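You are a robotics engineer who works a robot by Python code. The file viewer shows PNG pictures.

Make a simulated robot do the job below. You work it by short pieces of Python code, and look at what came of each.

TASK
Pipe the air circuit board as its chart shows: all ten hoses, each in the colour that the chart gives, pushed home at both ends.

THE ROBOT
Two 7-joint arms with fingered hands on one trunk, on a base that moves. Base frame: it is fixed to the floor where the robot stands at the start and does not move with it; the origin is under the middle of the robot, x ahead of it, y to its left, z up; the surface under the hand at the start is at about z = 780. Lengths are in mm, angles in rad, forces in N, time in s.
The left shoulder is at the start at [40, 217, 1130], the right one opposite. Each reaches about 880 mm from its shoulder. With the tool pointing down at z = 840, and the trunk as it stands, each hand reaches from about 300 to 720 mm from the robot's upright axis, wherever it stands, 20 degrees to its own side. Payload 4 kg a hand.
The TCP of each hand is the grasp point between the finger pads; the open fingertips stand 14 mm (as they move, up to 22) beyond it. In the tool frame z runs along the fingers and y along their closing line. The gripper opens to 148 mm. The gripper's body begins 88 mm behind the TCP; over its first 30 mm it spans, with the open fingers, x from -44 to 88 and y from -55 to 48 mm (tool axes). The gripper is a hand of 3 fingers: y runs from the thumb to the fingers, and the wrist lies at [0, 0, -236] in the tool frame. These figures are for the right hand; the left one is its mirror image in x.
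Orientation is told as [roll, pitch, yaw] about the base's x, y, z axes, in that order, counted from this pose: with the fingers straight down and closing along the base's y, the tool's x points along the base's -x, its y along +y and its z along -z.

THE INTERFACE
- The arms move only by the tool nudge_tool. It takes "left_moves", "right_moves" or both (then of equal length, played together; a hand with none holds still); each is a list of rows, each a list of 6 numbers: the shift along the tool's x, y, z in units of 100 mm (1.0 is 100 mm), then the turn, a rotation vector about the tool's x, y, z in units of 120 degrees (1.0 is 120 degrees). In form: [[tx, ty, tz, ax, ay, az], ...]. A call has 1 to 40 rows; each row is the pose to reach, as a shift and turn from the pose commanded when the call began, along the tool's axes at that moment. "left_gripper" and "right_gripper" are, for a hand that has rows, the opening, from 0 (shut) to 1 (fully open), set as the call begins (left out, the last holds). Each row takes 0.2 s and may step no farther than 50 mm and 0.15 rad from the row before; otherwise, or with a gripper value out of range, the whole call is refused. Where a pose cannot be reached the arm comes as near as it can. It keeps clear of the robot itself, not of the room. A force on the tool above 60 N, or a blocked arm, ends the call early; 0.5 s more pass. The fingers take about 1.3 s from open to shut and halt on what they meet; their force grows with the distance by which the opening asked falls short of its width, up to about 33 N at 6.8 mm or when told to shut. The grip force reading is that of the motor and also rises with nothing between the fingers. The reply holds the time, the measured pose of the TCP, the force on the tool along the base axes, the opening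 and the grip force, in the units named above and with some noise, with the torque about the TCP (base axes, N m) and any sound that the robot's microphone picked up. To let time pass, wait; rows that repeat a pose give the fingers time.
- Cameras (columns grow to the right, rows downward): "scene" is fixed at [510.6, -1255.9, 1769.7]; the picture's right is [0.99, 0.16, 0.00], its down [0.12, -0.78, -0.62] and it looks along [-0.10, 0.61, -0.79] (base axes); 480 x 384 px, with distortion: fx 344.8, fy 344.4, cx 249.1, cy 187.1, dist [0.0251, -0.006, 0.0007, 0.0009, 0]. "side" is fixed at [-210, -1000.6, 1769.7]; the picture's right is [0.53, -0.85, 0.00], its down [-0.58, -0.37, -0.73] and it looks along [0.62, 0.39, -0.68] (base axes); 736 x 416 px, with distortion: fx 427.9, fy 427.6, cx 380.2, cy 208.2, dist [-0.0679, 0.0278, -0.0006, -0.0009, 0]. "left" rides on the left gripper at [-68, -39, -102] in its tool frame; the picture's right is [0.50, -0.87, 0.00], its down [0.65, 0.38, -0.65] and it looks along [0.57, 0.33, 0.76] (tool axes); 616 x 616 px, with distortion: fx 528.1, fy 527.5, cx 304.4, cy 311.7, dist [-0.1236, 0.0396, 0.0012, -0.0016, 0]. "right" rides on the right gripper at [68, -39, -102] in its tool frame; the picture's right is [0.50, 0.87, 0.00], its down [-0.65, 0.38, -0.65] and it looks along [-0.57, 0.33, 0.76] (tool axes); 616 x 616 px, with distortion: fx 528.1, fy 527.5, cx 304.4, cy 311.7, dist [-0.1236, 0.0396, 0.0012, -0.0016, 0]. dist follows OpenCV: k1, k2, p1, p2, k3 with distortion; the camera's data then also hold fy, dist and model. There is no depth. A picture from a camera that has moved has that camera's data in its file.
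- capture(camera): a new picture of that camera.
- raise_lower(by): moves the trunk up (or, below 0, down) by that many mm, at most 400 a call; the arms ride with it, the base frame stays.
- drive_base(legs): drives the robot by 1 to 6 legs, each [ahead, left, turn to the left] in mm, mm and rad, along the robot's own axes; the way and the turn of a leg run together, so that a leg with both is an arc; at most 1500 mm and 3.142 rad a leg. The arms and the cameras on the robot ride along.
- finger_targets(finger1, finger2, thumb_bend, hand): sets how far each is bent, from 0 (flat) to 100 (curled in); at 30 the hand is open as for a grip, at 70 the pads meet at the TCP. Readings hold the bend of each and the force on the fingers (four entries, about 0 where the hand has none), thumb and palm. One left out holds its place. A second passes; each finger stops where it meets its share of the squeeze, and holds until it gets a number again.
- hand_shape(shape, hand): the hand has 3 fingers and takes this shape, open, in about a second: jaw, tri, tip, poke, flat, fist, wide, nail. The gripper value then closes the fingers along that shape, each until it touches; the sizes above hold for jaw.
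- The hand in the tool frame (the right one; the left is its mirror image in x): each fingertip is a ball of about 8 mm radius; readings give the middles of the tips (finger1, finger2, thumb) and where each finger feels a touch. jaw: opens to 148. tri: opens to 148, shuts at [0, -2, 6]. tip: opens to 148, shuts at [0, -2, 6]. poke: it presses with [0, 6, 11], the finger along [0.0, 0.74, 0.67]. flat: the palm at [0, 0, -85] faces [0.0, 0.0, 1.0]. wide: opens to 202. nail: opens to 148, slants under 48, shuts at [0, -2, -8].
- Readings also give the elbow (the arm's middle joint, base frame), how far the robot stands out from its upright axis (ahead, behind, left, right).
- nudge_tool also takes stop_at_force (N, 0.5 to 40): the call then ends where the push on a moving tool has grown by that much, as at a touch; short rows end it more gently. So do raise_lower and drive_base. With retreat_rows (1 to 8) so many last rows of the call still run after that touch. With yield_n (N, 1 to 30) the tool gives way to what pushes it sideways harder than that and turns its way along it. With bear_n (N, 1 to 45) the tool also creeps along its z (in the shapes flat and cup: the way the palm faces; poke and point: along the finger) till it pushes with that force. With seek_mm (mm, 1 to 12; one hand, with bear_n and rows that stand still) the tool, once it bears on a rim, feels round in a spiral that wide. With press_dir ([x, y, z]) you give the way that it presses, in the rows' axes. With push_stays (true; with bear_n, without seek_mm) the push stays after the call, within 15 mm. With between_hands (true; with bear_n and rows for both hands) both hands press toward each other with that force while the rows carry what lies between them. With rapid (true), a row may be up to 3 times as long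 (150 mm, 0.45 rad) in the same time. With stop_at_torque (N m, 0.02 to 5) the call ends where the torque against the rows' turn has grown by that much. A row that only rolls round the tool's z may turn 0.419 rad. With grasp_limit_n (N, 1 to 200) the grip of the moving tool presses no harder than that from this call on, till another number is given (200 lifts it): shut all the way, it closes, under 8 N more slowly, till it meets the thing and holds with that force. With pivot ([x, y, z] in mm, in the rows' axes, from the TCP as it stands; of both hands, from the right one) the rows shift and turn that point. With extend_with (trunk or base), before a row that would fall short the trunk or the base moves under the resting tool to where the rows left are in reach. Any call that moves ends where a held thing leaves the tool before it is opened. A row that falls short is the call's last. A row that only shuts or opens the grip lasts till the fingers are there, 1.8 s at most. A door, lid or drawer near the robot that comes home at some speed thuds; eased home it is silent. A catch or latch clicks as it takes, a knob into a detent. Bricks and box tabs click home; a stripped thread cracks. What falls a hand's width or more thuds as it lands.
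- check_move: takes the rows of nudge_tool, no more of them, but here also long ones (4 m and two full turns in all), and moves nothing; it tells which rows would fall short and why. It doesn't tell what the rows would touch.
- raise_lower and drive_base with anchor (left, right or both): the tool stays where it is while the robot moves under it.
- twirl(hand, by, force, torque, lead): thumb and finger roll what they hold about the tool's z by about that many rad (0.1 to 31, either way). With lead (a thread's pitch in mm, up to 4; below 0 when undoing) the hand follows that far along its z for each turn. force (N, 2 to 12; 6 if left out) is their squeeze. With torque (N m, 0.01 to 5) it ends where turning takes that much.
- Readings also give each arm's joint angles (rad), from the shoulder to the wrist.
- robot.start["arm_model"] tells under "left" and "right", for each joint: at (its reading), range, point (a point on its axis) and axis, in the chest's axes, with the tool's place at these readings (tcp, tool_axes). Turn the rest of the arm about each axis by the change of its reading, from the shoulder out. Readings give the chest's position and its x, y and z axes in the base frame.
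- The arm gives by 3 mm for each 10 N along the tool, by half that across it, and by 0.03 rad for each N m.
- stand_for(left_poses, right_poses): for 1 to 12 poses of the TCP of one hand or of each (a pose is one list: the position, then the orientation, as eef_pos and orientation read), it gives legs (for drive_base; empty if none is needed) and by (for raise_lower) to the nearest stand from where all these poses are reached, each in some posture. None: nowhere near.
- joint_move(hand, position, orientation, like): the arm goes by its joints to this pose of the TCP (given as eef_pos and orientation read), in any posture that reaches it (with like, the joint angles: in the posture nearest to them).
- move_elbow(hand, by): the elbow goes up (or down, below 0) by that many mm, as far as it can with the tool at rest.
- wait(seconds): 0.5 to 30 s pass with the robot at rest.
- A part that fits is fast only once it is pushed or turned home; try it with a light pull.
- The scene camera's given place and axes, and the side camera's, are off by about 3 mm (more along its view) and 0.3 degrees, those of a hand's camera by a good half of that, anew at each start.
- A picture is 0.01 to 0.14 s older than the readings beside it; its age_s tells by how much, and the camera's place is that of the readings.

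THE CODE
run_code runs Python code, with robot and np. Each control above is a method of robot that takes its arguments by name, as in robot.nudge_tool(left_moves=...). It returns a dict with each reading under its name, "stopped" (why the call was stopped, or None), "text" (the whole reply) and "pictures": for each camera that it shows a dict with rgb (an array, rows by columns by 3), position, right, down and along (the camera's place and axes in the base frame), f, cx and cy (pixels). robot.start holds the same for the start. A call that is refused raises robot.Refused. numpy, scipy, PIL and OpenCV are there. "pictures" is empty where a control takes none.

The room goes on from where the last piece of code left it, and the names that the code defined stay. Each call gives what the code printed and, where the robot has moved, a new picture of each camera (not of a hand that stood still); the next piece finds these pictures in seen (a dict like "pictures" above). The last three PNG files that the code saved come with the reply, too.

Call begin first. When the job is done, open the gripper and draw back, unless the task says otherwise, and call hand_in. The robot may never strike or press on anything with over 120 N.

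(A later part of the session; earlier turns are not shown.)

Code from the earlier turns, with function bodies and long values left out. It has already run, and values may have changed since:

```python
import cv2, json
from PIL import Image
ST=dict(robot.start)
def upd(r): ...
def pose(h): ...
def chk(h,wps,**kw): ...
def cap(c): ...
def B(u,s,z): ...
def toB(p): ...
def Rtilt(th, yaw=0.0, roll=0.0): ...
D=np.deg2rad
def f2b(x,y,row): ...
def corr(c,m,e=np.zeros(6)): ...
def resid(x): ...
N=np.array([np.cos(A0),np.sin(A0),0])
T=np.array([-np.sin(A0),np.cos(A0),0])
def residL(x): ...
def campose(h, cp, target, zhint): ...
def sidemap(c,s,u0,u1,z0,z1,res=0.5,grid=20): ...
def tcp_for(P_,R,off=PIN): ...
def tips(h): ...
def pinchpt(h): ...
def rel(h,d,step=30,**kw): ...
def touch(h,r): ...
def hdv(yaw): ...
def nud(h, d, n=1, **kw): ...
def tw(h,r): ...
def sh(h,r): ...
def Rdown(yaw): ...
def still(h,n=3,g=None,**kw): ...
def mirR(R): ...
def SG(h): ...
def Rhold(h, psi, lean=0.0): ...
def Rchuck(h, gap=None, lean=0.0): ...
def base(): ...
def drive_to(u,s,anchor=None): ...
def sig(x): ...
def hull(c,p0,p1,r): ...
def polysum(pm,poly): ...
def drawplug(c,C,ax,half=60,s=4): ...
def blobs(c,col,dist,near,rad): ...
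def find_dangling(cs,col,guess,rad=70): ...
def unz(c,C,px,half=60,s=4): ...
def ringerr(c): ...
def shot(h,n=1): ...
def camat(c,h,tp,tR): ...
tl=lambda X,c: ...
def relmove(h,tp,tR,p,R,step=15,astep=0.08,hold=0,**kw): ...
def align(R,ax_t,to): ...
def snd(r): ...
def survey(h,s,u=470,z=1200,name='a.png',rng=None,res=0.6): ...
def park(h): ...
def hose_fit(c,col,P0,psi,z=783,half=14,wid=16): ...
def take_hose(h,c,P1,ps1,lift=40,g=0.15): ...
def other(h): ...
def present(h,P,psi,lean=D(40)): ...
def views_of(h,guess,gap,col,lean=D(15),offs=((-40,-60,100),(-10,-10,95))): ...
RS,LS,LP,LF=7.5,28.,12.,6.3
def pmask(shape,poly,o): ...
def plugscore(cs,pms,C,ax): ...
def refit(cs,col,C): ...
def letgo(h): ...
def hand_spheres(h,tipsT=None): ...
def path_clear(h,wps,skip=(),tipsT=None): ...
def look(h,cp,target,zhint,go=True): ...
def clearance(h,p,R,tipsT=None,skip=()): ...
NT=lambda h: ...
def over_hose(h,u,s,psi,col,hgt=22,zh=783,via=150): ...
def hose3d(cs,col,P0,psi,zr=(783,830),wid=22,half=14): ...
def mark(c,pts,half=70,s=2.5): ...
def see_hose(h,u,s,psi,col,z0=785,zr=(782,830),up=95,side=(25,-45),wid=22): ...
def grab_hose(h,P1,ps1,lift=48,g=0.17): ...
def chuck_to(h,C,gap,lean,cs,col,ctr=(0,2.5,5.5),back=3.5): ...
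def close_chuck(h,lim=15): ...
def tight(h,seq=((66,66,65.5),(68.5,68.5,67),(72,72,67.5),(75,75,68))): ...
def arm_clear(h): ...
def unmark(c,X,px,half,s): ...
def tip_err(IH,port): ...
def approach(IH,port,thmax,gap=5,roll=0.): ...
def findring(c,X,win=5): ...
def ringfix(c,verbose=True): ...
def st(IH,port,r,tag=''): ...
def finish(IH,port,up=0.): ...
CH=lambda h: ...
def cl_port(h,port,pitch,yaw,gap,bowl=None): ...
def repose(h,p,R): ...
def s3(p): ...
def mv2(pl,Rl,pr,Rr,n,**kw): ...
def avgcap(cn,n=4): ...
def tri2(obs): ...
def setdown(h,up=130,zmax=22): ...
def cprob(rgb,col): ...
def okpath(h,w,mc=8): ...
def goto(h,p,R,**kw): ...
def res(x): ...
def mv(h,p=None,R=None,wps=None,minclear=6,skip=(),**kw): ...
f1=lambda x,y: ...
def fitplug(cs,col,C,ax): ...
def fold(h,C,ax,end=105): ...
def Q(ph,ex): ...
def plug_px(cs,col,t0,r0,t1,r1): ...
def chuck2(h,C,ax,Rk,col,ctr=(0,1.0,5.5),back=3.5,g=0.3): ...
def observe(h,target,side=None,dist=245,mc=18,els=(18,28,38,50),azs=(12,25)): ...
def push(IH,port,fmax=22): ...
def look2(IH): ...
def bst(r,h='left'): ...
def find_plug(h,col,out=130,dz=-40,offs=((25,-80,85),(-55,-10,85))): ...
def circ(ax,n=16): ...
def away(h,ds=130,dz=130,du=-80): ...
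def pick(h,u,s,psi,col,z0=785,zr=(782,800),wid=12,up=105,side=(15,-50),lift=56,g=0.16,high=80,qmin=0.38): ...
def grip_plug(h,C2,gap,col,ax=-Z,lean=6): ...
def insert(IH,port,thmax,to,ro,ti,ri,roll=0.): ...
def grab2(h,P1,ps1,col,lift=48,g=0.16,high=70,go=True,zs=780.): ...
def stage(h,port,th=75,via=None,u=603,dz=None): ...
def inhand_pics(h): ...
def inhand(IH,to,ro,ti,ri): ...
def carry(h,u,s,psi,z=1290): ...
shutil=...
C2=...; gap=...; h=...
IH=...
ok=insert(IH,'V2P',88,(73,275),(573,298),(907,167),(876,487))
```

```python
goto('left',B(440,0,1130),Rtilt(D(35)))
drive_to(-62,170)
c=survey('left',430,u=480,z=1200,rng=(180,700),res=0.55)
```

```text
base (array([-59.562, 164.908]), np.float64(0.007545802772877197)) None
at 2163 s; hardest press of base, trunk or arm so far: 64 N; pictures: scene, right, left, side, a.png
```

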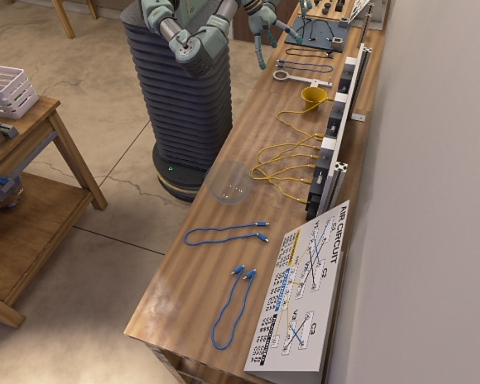

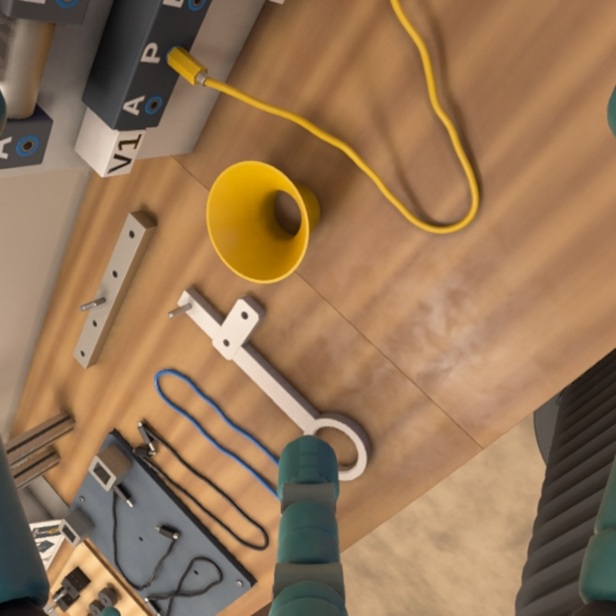

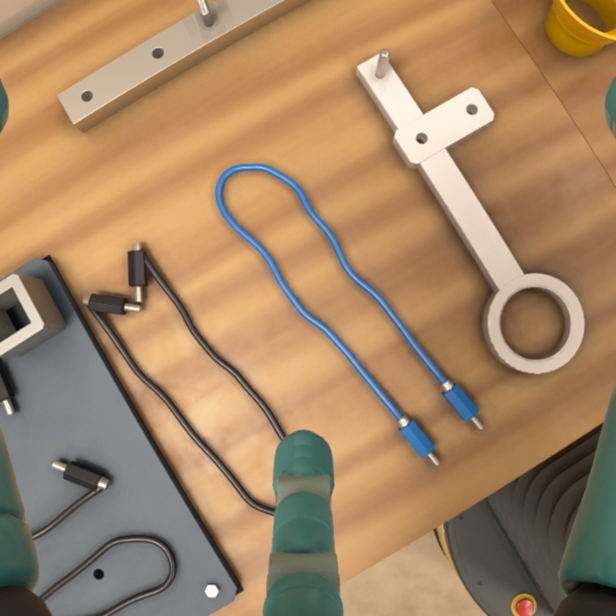

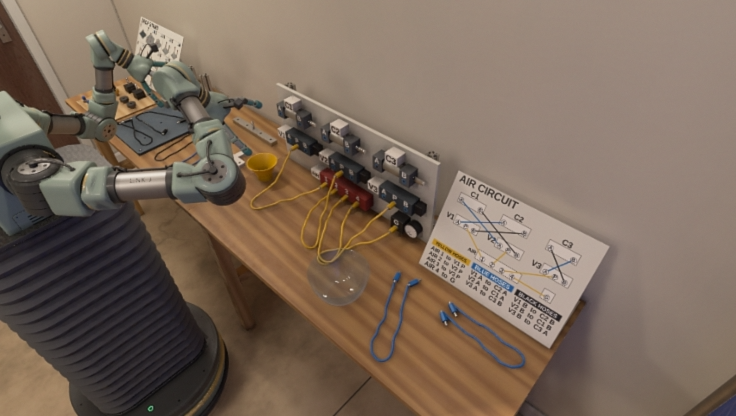

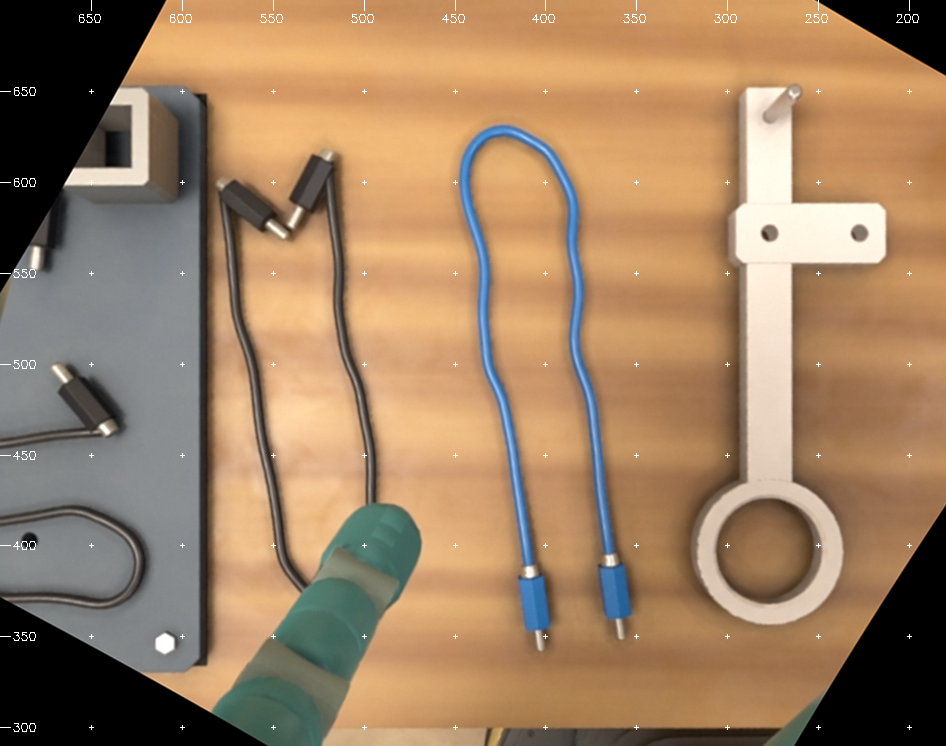

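```python
ok=pick('left',527,434,-178,'b',wid=10)
if ok:
    carry('left',400,380,-85,z=1270)
    drive_to(-62,100)
    goto('right',B(470,-350,1180),Rchuck('right',D(100),D(15)))
    mv('left',B(400,-40,1265),Rhold('left',D(-85),D(35)),step=15);upd(robot.wait(seconds=1))
    upd(robot.raise_lower(by=float(1200-ST['chest position'][2])))
    present('left',B(430,-10,1000),D(-85))
    h='right';cs,C,C2,ax,gap=find_plug(h,'b')
```

```text
Traceback (most recent call last):
  File "code202", line 2, in <module>
    ok=pick('left',527,434,-178,'b',wid=10)
  File "code183", line 3, in pick
    goto(h,B(u,s,z0+up+70)-hdv(D(psi))[0]*35,Rhold(h,D(psi)))
    ~~~~^^^^^^^^^^^^^^^^^^^^^^^^^^^^^^^^^^^^^^^^^^^^^^^^^^^^^
  File "code145", line 10, in goto
    mv(h,pm,Rm,**kw);return mv(h,p,R,**kw)
                            ~~^^^^^^^^^^^^
  File "code151", line 8, in mv
    assert 'every row' in t,t
           ^^^^^^^^^^^^^^^^
AssertionError: left hand would fall short: row 13 (row 13: joint 6, 7 at its end (1 is at the shoulder); short by 3.0 mm and 0.052 rad; another posture of the arm reaches the last pose; with extend_with the robot looks for a place from which the rows are in reach)
at 2169 s; hardest press of base, trunk or arm so far: 64 N; pictures: scene, left, side
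```

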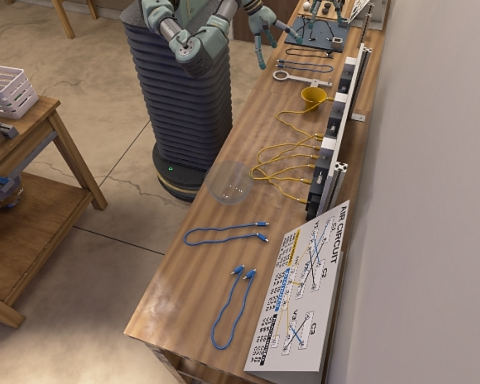

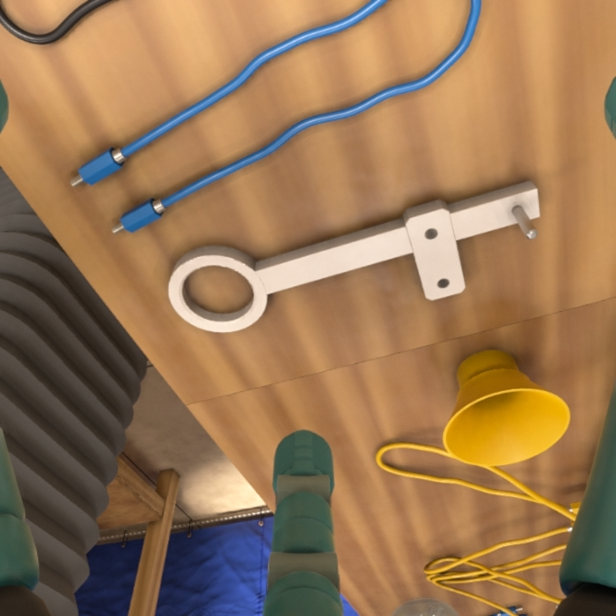

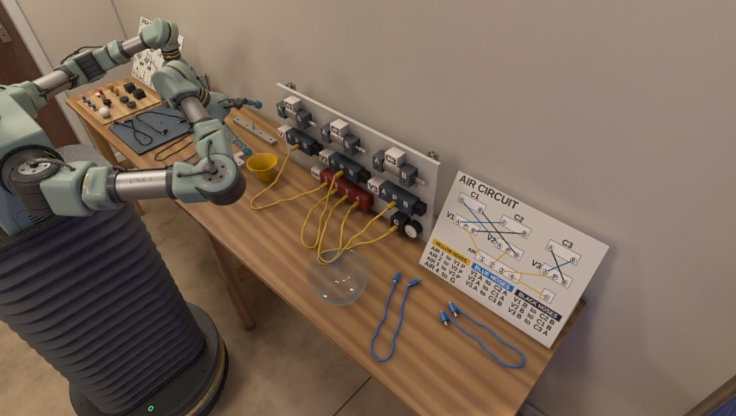

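```python
drive_to(-50,420,anchor='left')
print(chk('left',[(B(560,434,960),Rhold('left',D(-178))),(B(527,434,782),Rhold('left',D(-178)))]).split('\n')[0])
ok=pick('left',527,434,-178,'b',wid=10)
if ok:
    carry('left',400,480,-85,z=1270)
```

```text
base (array([-47.975, 414.482]), np.float64(0.0115458027728772)) None
left hand would fall short: row 15, 16, 17, 18 (row 15: joint 7 at its end (1 is at the shoulder); short by 20.0 mm and 0.0 rad; another posture of the arm reaches the last pose; with extend_with the robot looks for a place from which the rows are in reach)
Traceback (most recent call last):
  File "code203", line 4, in <module>
    ok=pick('left',527,434,-178,'b',wid=10)
  File "code183", line 4, in pick
    P1,ps1,pit,q=see_hose(h,u,s,D(psi),col,z0=z0,zr=zr,wid=wid,up=up,side=side)
                 ~~~~~~~~^^^^^^^^^^^^^^^^^^^^^^^^^^^^^^^^^^^^^^^^^^^^^^^^^^^^^^
  File "code67", line 4, in see_hose
    t=chk(h,[(Pg+up*Z,Rg),(Pg,Rg)]).split('\n')[0];assert 'every row' in t,t
                                                          ^^^^^^^^^^^^^^^^
AssertionError: left hand would fall short: row 3, 4, 5 (row 3: joint 7 at its end (1 is at the shoulder); short by 3.0 mm and 0.0 rad; another posture of the arm reaches the last pose; with extend_with the robot looks for a place from which the rows are in reach)
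at 2179 s; hardest press of base, trunk or arm so far: 64 N; pictures: scene, right, left, side
```

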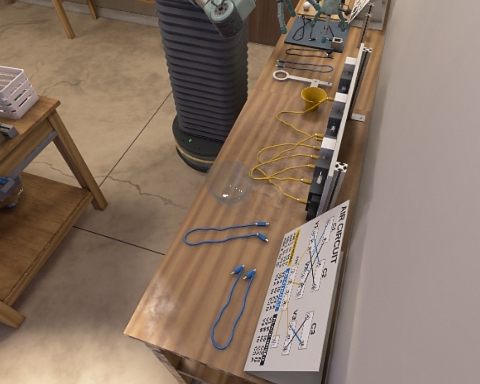

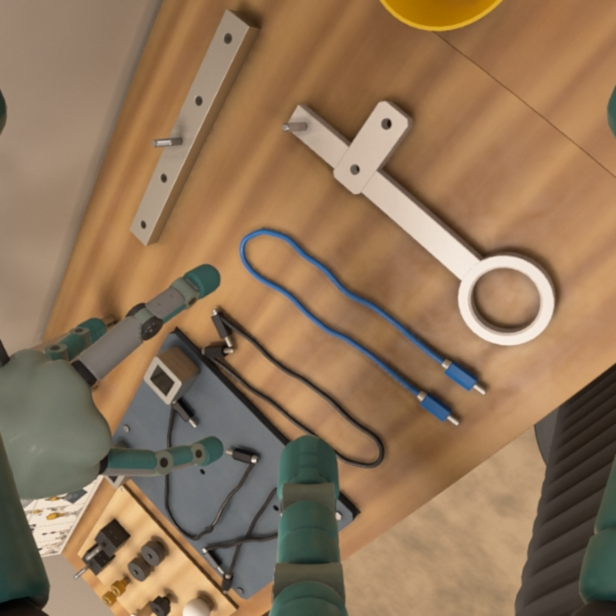

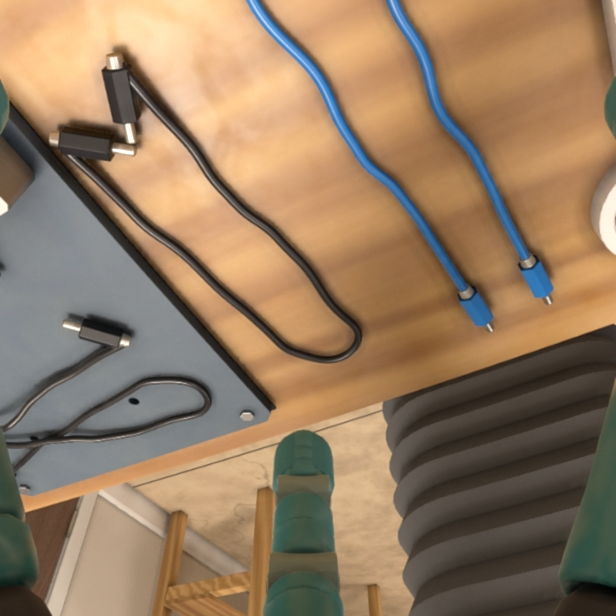

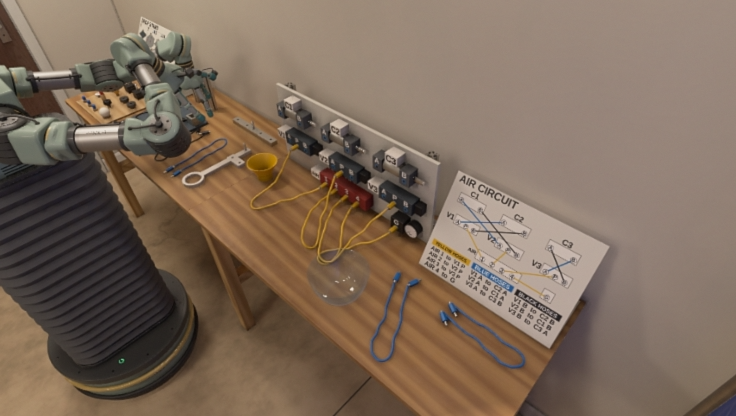

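```python
goto('right',B(420,20,1150),Rtilt(D(35)))
drive_to(-40,590,anchor='left')
for psi in (-178,-170):
    print(chk('left',[(B(560,434,960),Rhold('left',D(psi))),(B(527,434,782),Rhold('left',D(psi)))]).split('\n')[0])
print(ST['left_joint angles'])
ok=pick('left',527,434,-176,'b',wid=10)
if ok:
    carry('left',400,620,-85,z=1270)
```

```text
base (array([-46.447, 450.027]), np.float64(0.008545802772877198)) None
left hand would fall short: row 3, 4, 5, 6 (row 3: joint 7 at its end (1 is at the shoulder); short by 30.0 mm and 0.0 rad; another posture of the arm reaches the last pose; with extend_with the robot looks for a place from which the rows are in reach)
left hand would fall short: row 6, 7 (row 6: joint 7 at its end (1 is at the shoulder); short by 27.0 mm and 0.0 rad; another posture of the arm reaches the last pose; with extend_with the robot looks for a place from which the rows are in reach)
[1.279, -0.143, -0.773, 0.86, 1.733, -2.503, -2.981]
Traceback (most recent call last):
  File "code204", line 7, in <module>
    ok=pick('left',527,434,-176,'b',wid=10)
  File "code183", line 4, in pick
    P1,ps1,pit,q=see_hose(h,u,s,D(psi),col,z0=z0,zr=zr,wid=wid,up=up,side=side)
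                 ~~~~~~~~^^^^^^^^^^^^^^^^^^^^^^^^^^^^^^^^^^^^^^^^^^^^^^^^^^^^^^
  File "code67", line 4, in see_hose
    t=chk(h,[(Pg+up*Z,Rg),(Pg,Rg)]).split('\n')[0];assert 'every row' in t,t
                                                          ^^^^^^^^^^^^^^^^
AssertionError: left hand would fall short: row 4, 5 (row 4: joint 7 at its end (1 is at the shoulder); short by 32.0 mm and 0.0 rad; another posture of the arm reaches the last pose; with extend_with the robot looks for a place from which the rows are in reach)
at 2183 s; hardest press of base, trunk or arm so far: 64 N; pictures: scene, right, side
```

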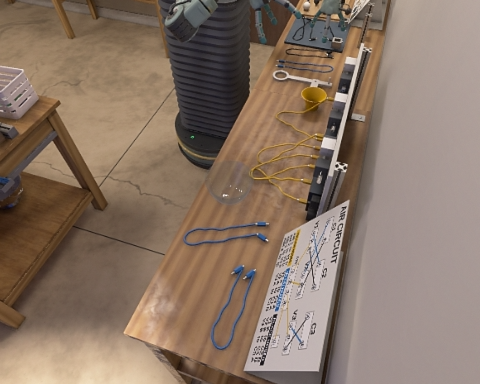

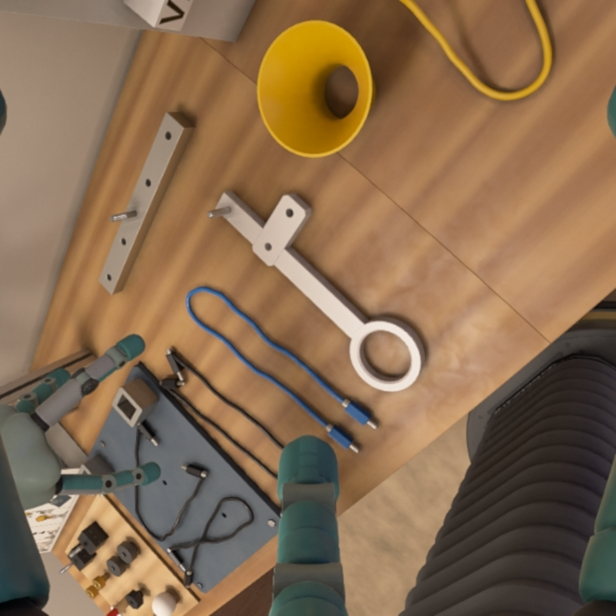

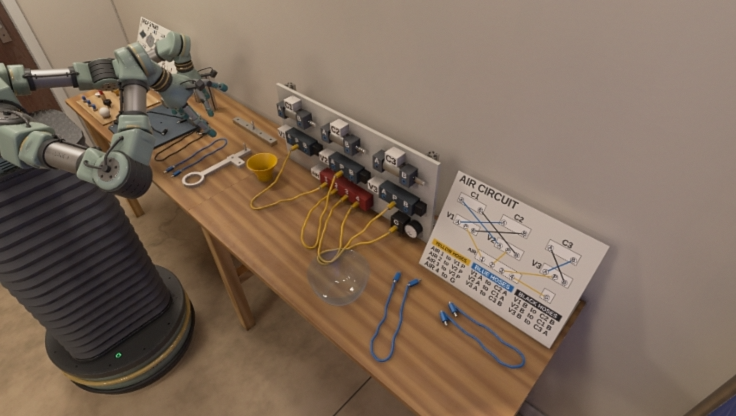

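```python
mv('left',B(480,560,1000),Rhold('left',D(-110)))
drive_to(-40,350)
print(ST['left_joint angles'])
for psi in (-178,-170,-162,-155):
    t=chk('left',[(B(560,434,950),Rhold('left',D(psi))),(B(527,434,782),Rhold('left',D(psi)))]).split('\n')[0];print(psi,t[:100])
```

```text
base (array([-41.114, 351.346]), np.float64(0.006545802772877196)) None
[1.464, 0.426, -1.297, 1.59, 2.292, -2.26, -1.541]
-178 left hand would fall short: row 11, 12, 13 (row 11: joint 7 at its end (1 is at the shoulder); short
-170 left hand would fall short: row 12 (row 12: joint 7 at its end (1 is at the shoulder); short by 42.0
-162 every row is in reach
-155 every row is in reach
at 2189 s; hardest press of base, trunk or arm so far: 64 N; pictures: scene, right, left, side
```

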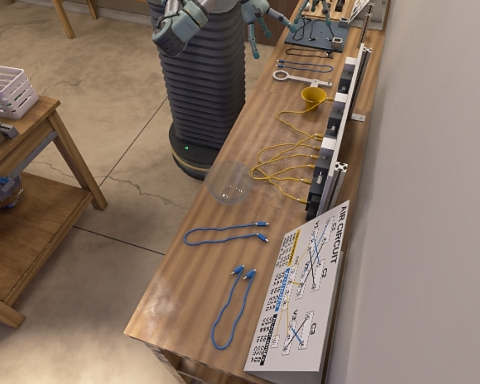

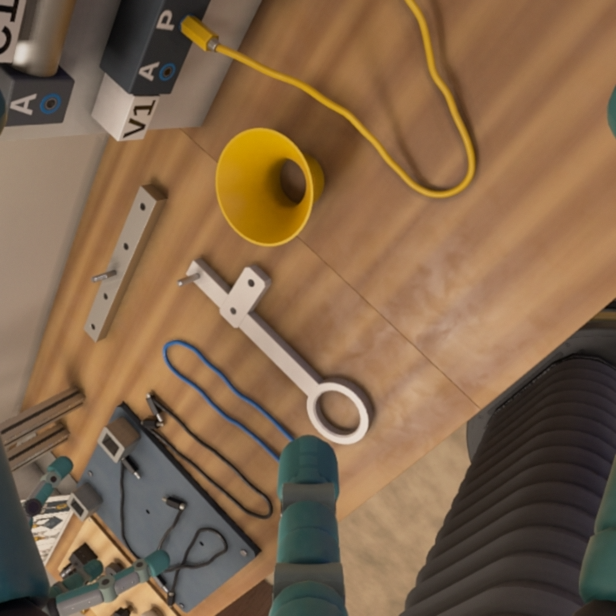

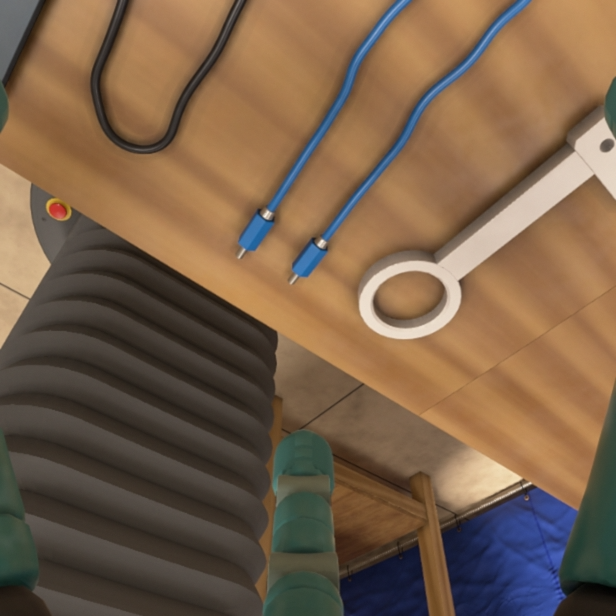

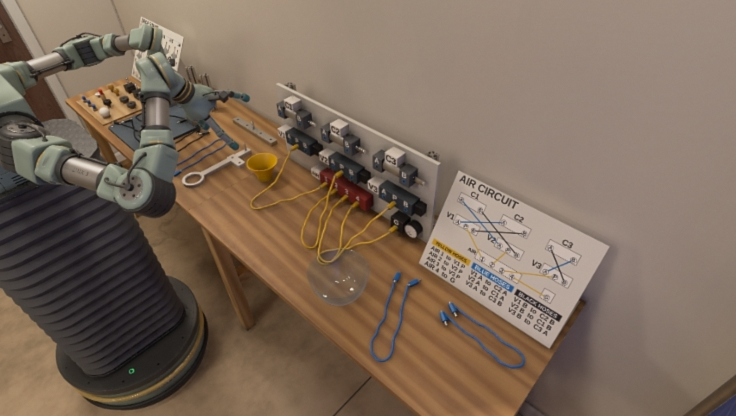

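```python
def pick(h,u,s,psi,col,z0=785,zr=(782,800),wid=12,up=105,side=(15,-50),lift=56,g=0.16,high=80,qmin=0.38,fix=False,zs=780.):
    goto(h,B(u,s,z0+up+70)-hdv(D(psi))[0]*35,Rhold(h,D(psi)))
    P1,ps1,pit,q=see_hose(h,u,s,D(psi),col,z0=z0,zr=zr,wid=wid,up=up,side=side)
    if q<qmin: print('poor fit');return False
    return grab2(h,P1,D(psi) if fix else ps1,col,lift=lift,g=g,high=high,zs=zs)
ok=pick('left',522,433,-160,'b',wid=10,fix=True,g=0.18)
if ok:
    carry('left',400,500,-85,z=1270)
```

```text
hose [521.7 433.9 784.6] psi -177 pitch -2 q 0.57
fine [ 0.1 -0.4 -0. ] 0.86 
shut w 5.4 [73.0, 71.0, 63.0] z 780.9
lifted w 4.7 [73.0, 71.0, 63.0] None [] HELD
carry [ 401.  500. 1265.] [22.5, 350.1, 1329.2] [73.0, 73.0, 64.0]
at 2218 s; hardest press of base, trunk or arm so far: 64 N; pictures: scene, right, left, side, a.png, b.png
```

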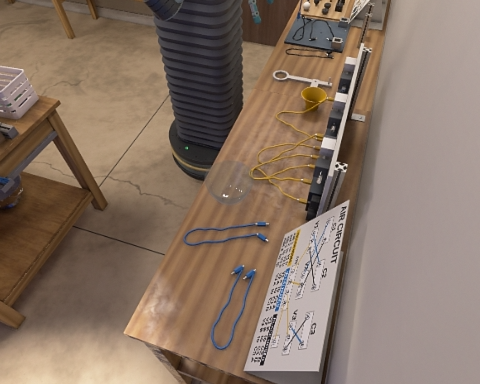

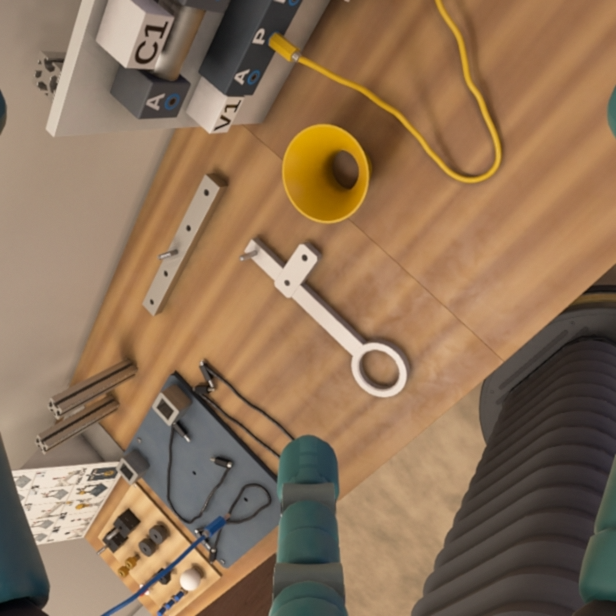

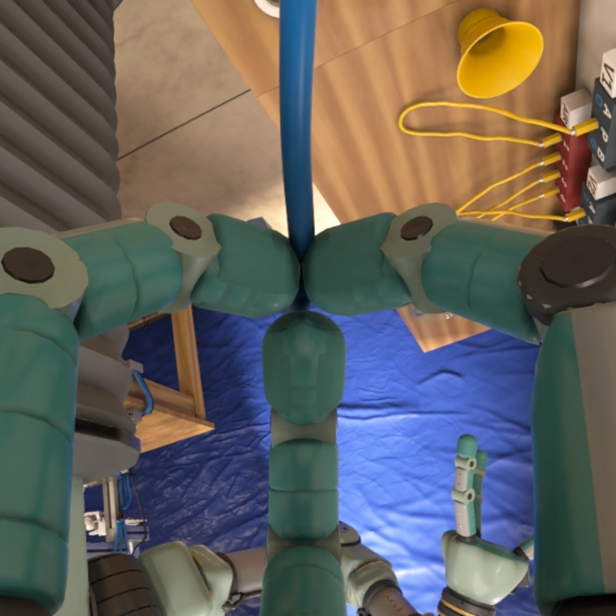

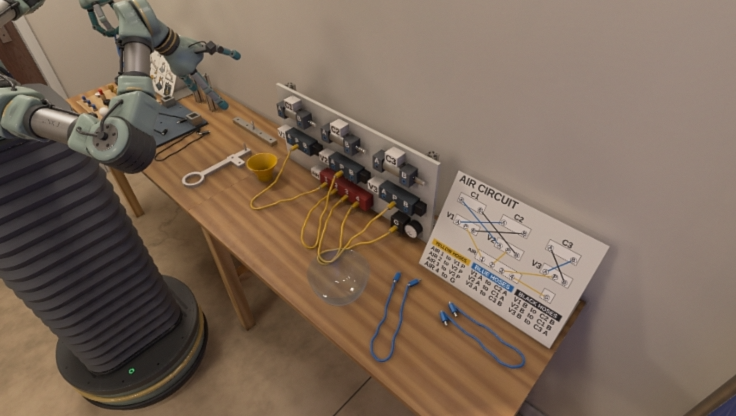

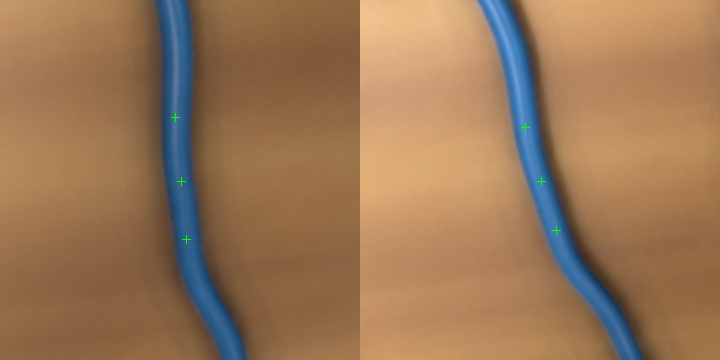

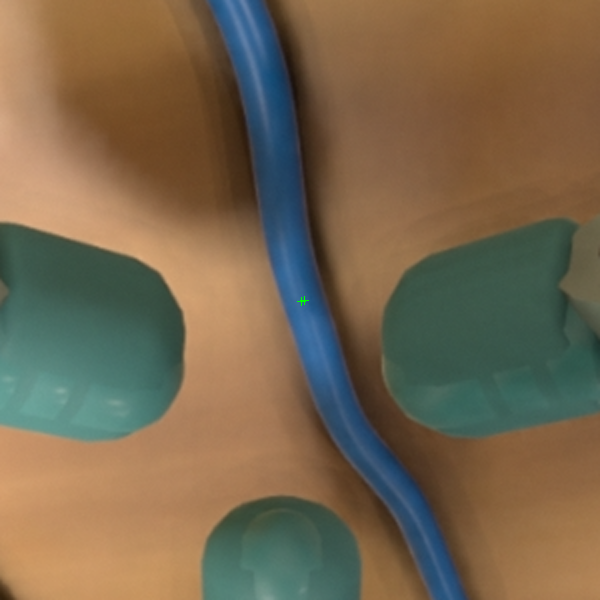

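```python
drive_to(-62,100)
goto('right',B(470,-350,1200),Rchuck('right',D(100),D(15)))
mv('left',B(400,-40,1265),Rhold('left',D(-85),D(35)),step=15);upd(robot.wait(seconds=1))
upd(robot.raise_lower(by=float(1200-ST['chest position'][2])))
present('left',B(430,-10,1000),D(-85))
h='right';cs,C,C2,ax,gap=find_plug(h,'b')
```

```text
base (array([-62.954,  98.223]), np.float64(0.005545802772877195)) None
no candidate [[array([530.885,  14.297])], []]
plug [ 441.  -139.8  959.9] q 0
free fit [ 441.6 -136.1  961.6] [ 0.5    0.403 -0.766] 0.08 gap 95 out 126
at 2244 s; hardest press of base, trunk or arm so far: 64 N; pictures: scene, right, left, side, a.png
```

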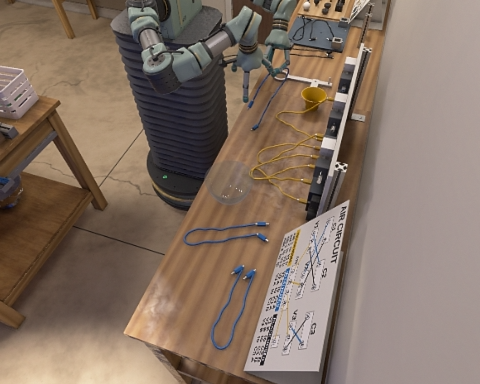

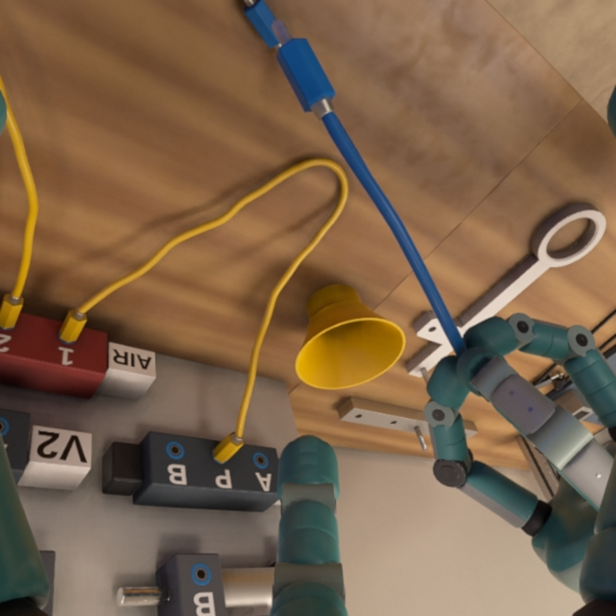

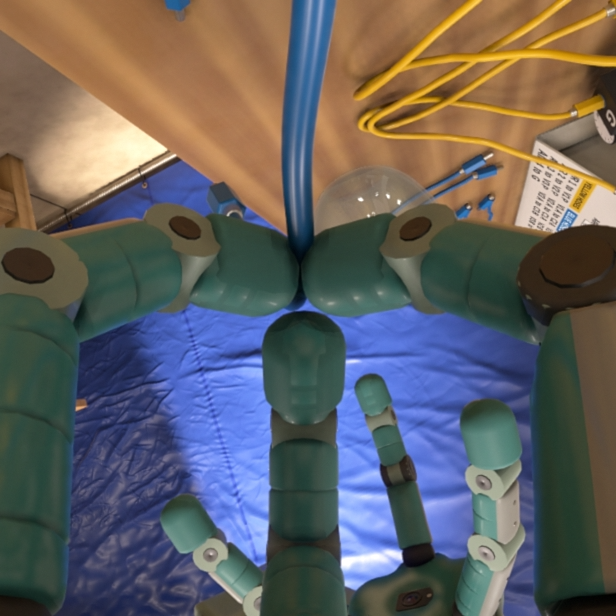

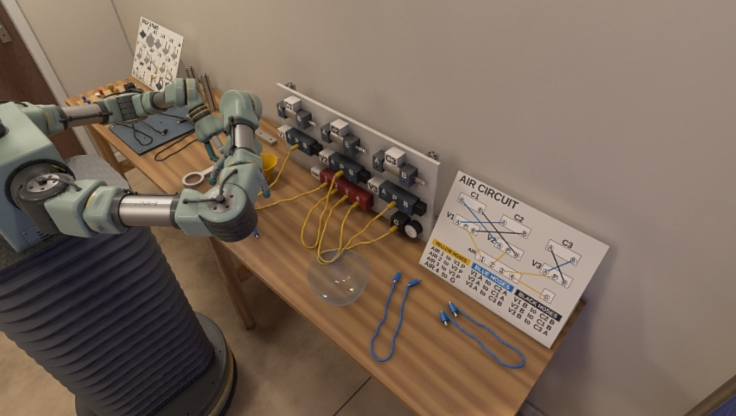

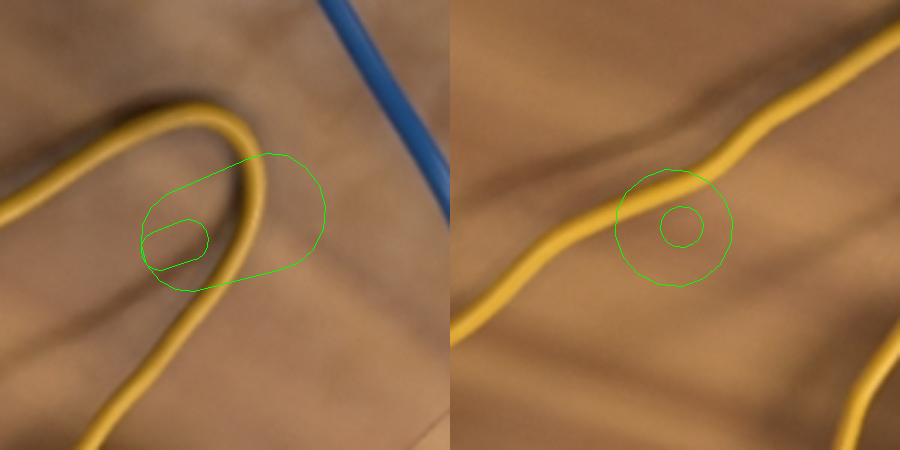

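```python
import inspect
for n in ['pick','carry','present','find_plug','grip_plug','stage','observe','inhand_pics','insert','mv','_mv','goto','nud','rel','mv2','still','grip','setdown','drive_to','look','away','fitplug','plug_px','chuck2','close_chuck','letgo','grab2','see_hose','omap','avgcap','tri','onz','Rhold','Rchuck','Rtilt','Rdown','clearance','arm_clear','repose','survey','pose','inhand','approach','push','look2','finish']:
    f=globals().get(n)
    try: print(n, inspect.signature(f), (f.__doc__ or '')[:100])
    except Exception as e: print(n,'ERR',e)
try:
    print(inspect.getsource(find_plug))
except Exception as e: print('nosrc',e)
for h in ('left','right'):
    p,R=pose(h); print(h,toB(p).round(1),R.round(2))
```

```text
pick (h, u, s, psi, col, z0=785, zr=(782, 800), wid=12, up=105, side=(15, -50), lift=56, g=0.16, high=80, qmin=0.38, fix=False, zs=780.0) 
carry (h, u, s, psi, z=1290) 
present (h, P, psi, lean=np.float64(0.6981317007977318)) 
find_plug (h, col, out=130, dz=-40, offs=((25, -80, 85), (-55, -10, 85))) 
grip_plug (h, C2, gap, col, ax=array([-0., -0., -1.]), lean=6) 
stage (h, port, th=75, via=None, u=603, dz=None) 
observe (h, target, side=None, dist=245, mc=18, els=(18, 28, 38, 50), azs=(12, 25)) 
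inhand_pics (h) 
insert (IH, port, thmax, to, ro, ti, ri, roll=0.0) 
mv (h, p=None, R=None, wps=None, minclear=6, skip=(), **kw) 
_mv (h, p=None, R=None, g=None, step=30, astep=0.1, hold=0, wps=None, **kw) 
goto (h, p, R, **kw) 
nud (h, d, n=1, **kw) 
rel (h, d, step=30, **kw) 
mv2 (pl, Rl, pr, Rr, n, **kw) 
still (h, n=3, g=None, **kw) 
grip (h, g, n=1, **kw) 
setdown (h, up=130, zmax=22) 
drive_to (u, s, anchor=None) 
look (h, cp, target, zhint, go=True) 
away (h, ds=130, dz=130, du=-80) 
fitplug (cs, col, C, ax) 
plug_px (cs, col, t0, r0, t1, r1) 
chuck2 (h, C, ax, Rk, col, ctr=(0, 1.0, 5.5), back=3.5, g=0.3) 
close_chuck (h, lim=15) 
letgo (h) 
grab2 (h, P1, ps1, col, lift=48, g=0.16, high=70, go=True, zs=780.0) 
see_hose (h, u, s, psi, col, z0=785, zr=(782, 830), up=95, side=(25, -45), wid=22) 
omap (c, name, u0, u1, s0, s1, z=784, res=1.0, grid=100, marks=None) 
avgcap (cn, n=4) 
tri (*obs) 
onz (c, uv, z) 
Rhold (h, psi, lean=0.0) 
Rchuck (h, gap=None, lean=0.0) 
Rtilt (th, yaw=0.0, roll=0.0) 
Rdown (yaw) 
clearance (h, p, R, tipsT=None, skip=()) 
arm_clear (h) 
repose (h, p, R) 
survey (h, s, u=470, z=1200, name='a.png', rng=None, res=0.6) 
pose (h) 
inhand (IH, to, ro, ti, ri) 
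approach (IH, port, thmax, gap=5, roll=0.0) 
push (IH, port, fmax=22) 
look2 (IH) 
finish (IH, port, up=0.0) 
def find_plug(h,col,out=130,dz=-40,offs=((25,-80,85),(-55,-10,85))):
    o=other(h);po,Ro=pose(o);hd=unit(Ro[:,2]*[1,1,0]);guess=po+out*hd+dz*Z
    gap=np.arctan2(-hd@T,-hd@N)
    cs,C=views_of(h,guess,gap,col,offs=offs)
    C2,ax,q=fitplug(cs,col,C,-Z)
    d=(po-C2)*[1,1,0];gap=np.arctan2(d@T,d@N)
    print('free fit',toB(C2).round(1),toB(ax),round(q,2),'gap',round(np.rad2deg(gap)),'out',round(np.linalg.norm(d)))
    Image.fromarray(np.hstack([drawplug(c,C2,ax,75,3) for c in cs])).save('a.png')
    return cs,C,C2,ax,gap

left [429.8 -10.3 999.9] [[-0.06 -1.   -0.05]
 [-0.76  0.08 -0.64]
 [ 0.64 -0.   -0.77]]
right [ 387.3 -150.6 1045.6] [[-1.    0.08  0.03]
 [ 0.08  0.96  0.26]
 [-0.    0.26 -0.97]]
at 2244 s; hardest press of base, trunk or arm so far: 64 N; pictures: none, as the robot has not moved
```

```python
cl=shot('left');cr=shot('right');cs_=cap('side')
Image.fromarray(np.hstack([cl['rgb'],cr['rgb']])).save('a.png')
Image.fromarray(cv2.resize(cs_['rgb'],None,fx=2,fy=2,interpolation=cv2.INTER_CUBIC)).save('b.png')
```

```text
at 2244 s; hardest press of base, trunk or arm so far: 64 N; pictures: a.png, b.png
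```

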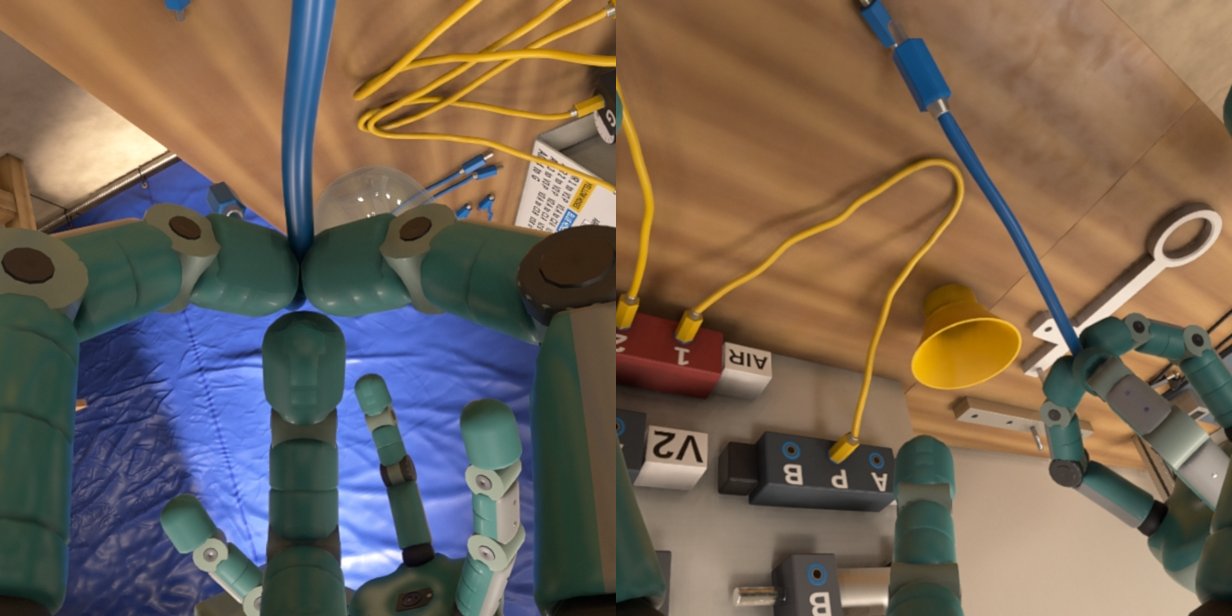

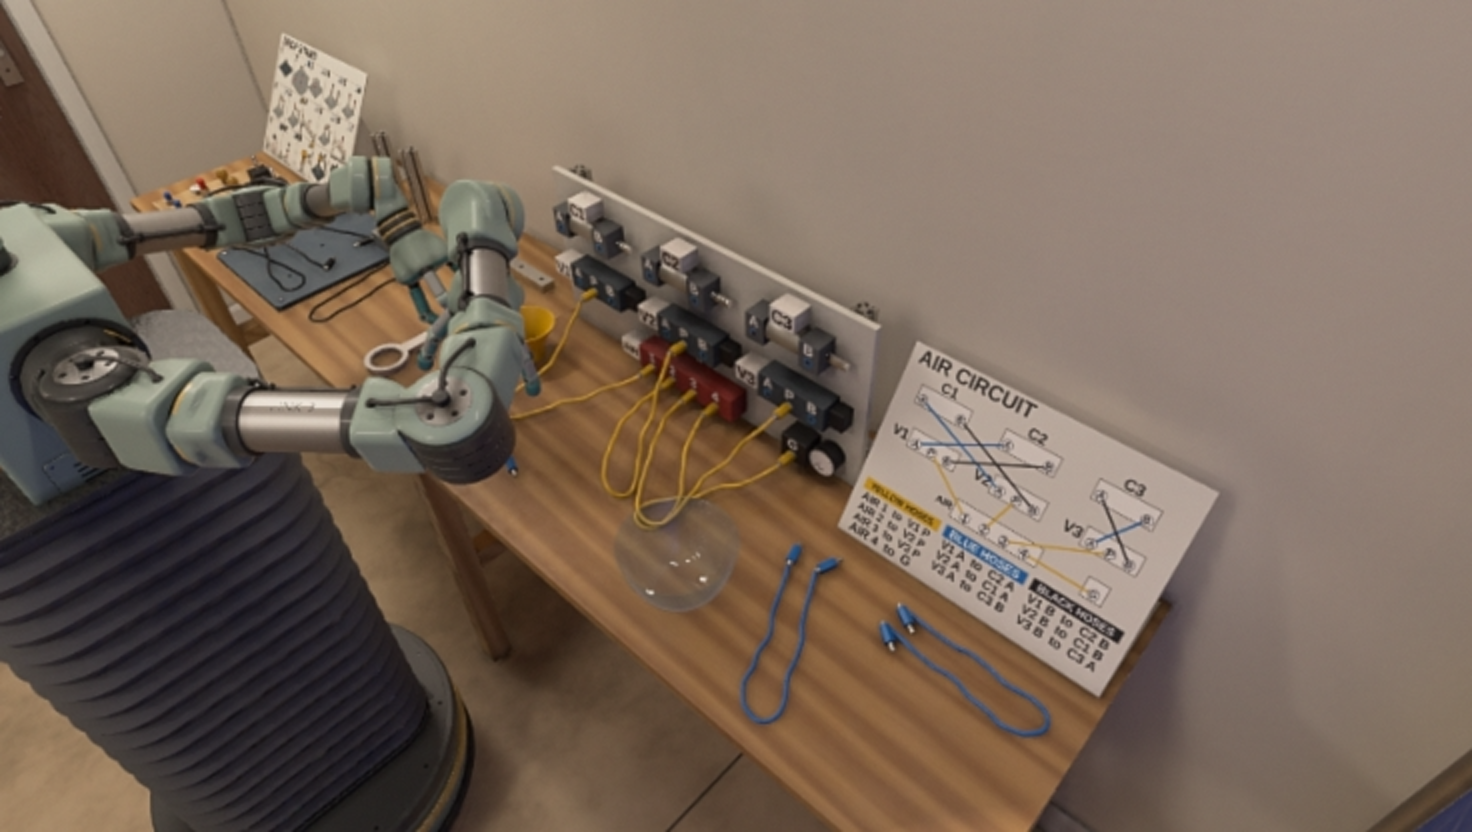

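```python
c0=cr
p,R=pose('right')
mv('right',p-70*N-10*T,R);upd(robot.wait(seconds=0.5))
c1=shot('right')
Image.fromarray(np.hstack([c0['rgb'],c1['rgb']])).save('a.png')
print(toB(c0['position']),toB(c1['position']))
```

```text
[ 326.268 -219.258 1131.091] [ 254.801 -230.203 1130.458]
at 2245 s; hardest press of base, trunk or arm so far: 64 N; pictures: scene, right, side, a.png
```

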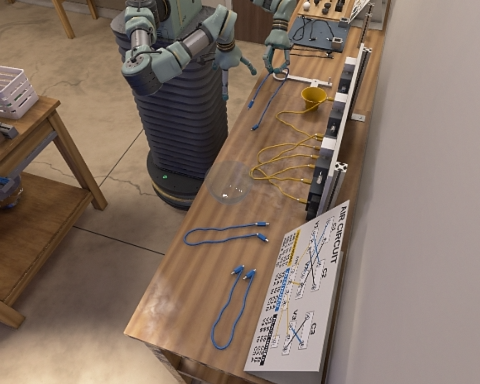

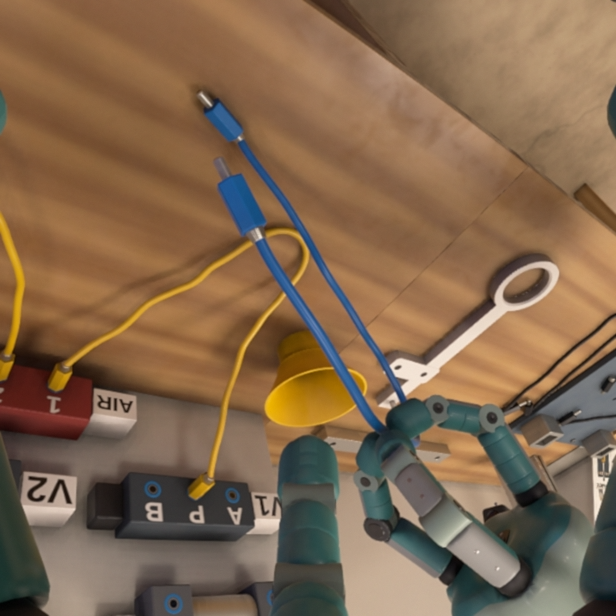

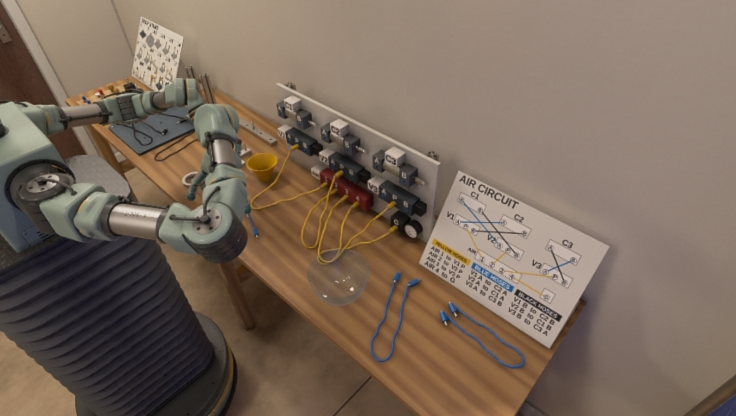

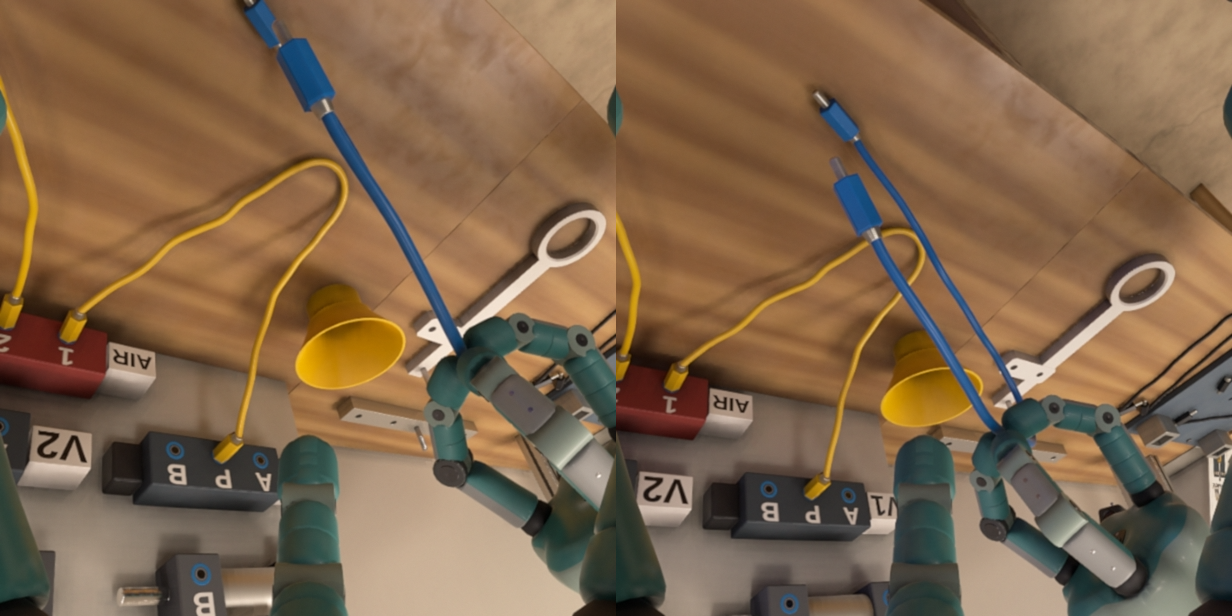

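```python
cs=[c0,c1]
C,ax=plug_px(cs,'b',(277,23),(326,113),(219,159),(258,239))
Image.fromarray(np.hstack([drawplug(c,C,ax,75,3) for c in cs])).save('a.png')
a=toB(ax);print(a,np.rad2deg(np.arctan2(a[1],a[0])),np.rad2deg(np.arcsin(a[2])))
print(LS,LP,LF,RS)
```

```text
len 46.6 [ 378.4 -120.1  912.4] [-0.286 -0.547 -0.787] [-0.286 -0.542 -0.79 ] 0.88
[-0.286 -0.544 -0.789] -117.72123819478556 -52.05892811078896
28.0 12.0 6.3 7.5
at 2245 s; hardest press of base, trunk or arm so far: 64 N; pictures: a.png
```

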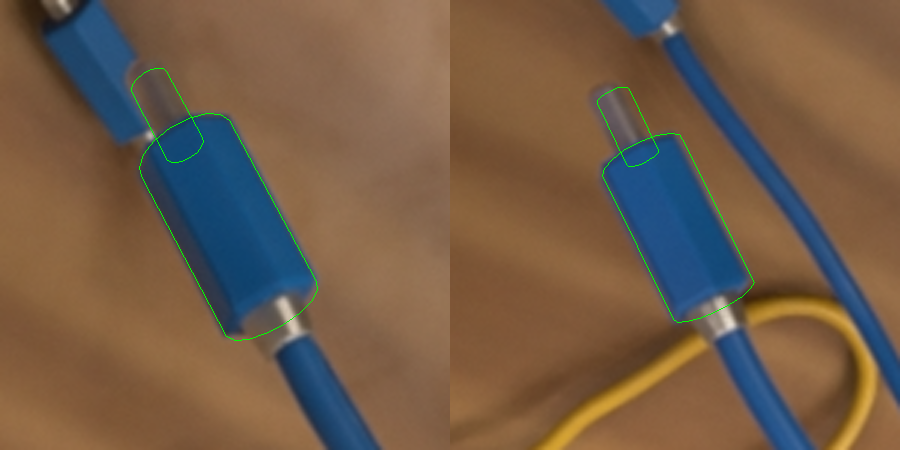

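```python
h='right'
gap=np.arctan2(-a[1],-a[0])
for ln in (0,-5,-8,-12,-16):
    Rk=Rchuck(h,gap,D(ln));p=tcp_for(C-3.5*ax,Rk,np.array([0,1,5.5]))
    print(ln,round(np.rad2deg(np.arccos(Rk[:,2]@ax))),clearance(h,p,Rk),clearance(h,p-45*Rk[:,2]-22*Rk[:,1],Rk),chk(h,[(p-45*Rk[:,2]-22*Rk[:,1],Rk),(p,Rk)]).split('\n')[0][:80], (Rk.T@ax).round(2))
```

```text
0 38 ('hand', 50.6) ('hand', 60.6) every row is in reach [ 0.   -0.61  0.79]
-5 33 ('hand', 42.1) ('hand', 48.3) every row is in reach [ 0.   -0.54  0.84]
-8 30 ('hand', 34.1) ('hand', 41.2) every row is in reach [ 0.   -0.5   0.87]
-12 26 ('hand', 23.5) ('hand', 32.1) every row is in reach [ 0.   -0.44  0.9 ]
-16 22 ('hand', 13.2) ('hand', 23.8) every row is in reach [ 0.   -0.37  0.93]
at 2245 s; hardest press of base, trunk or arm so far: 64 N; pictures: scene, side
```

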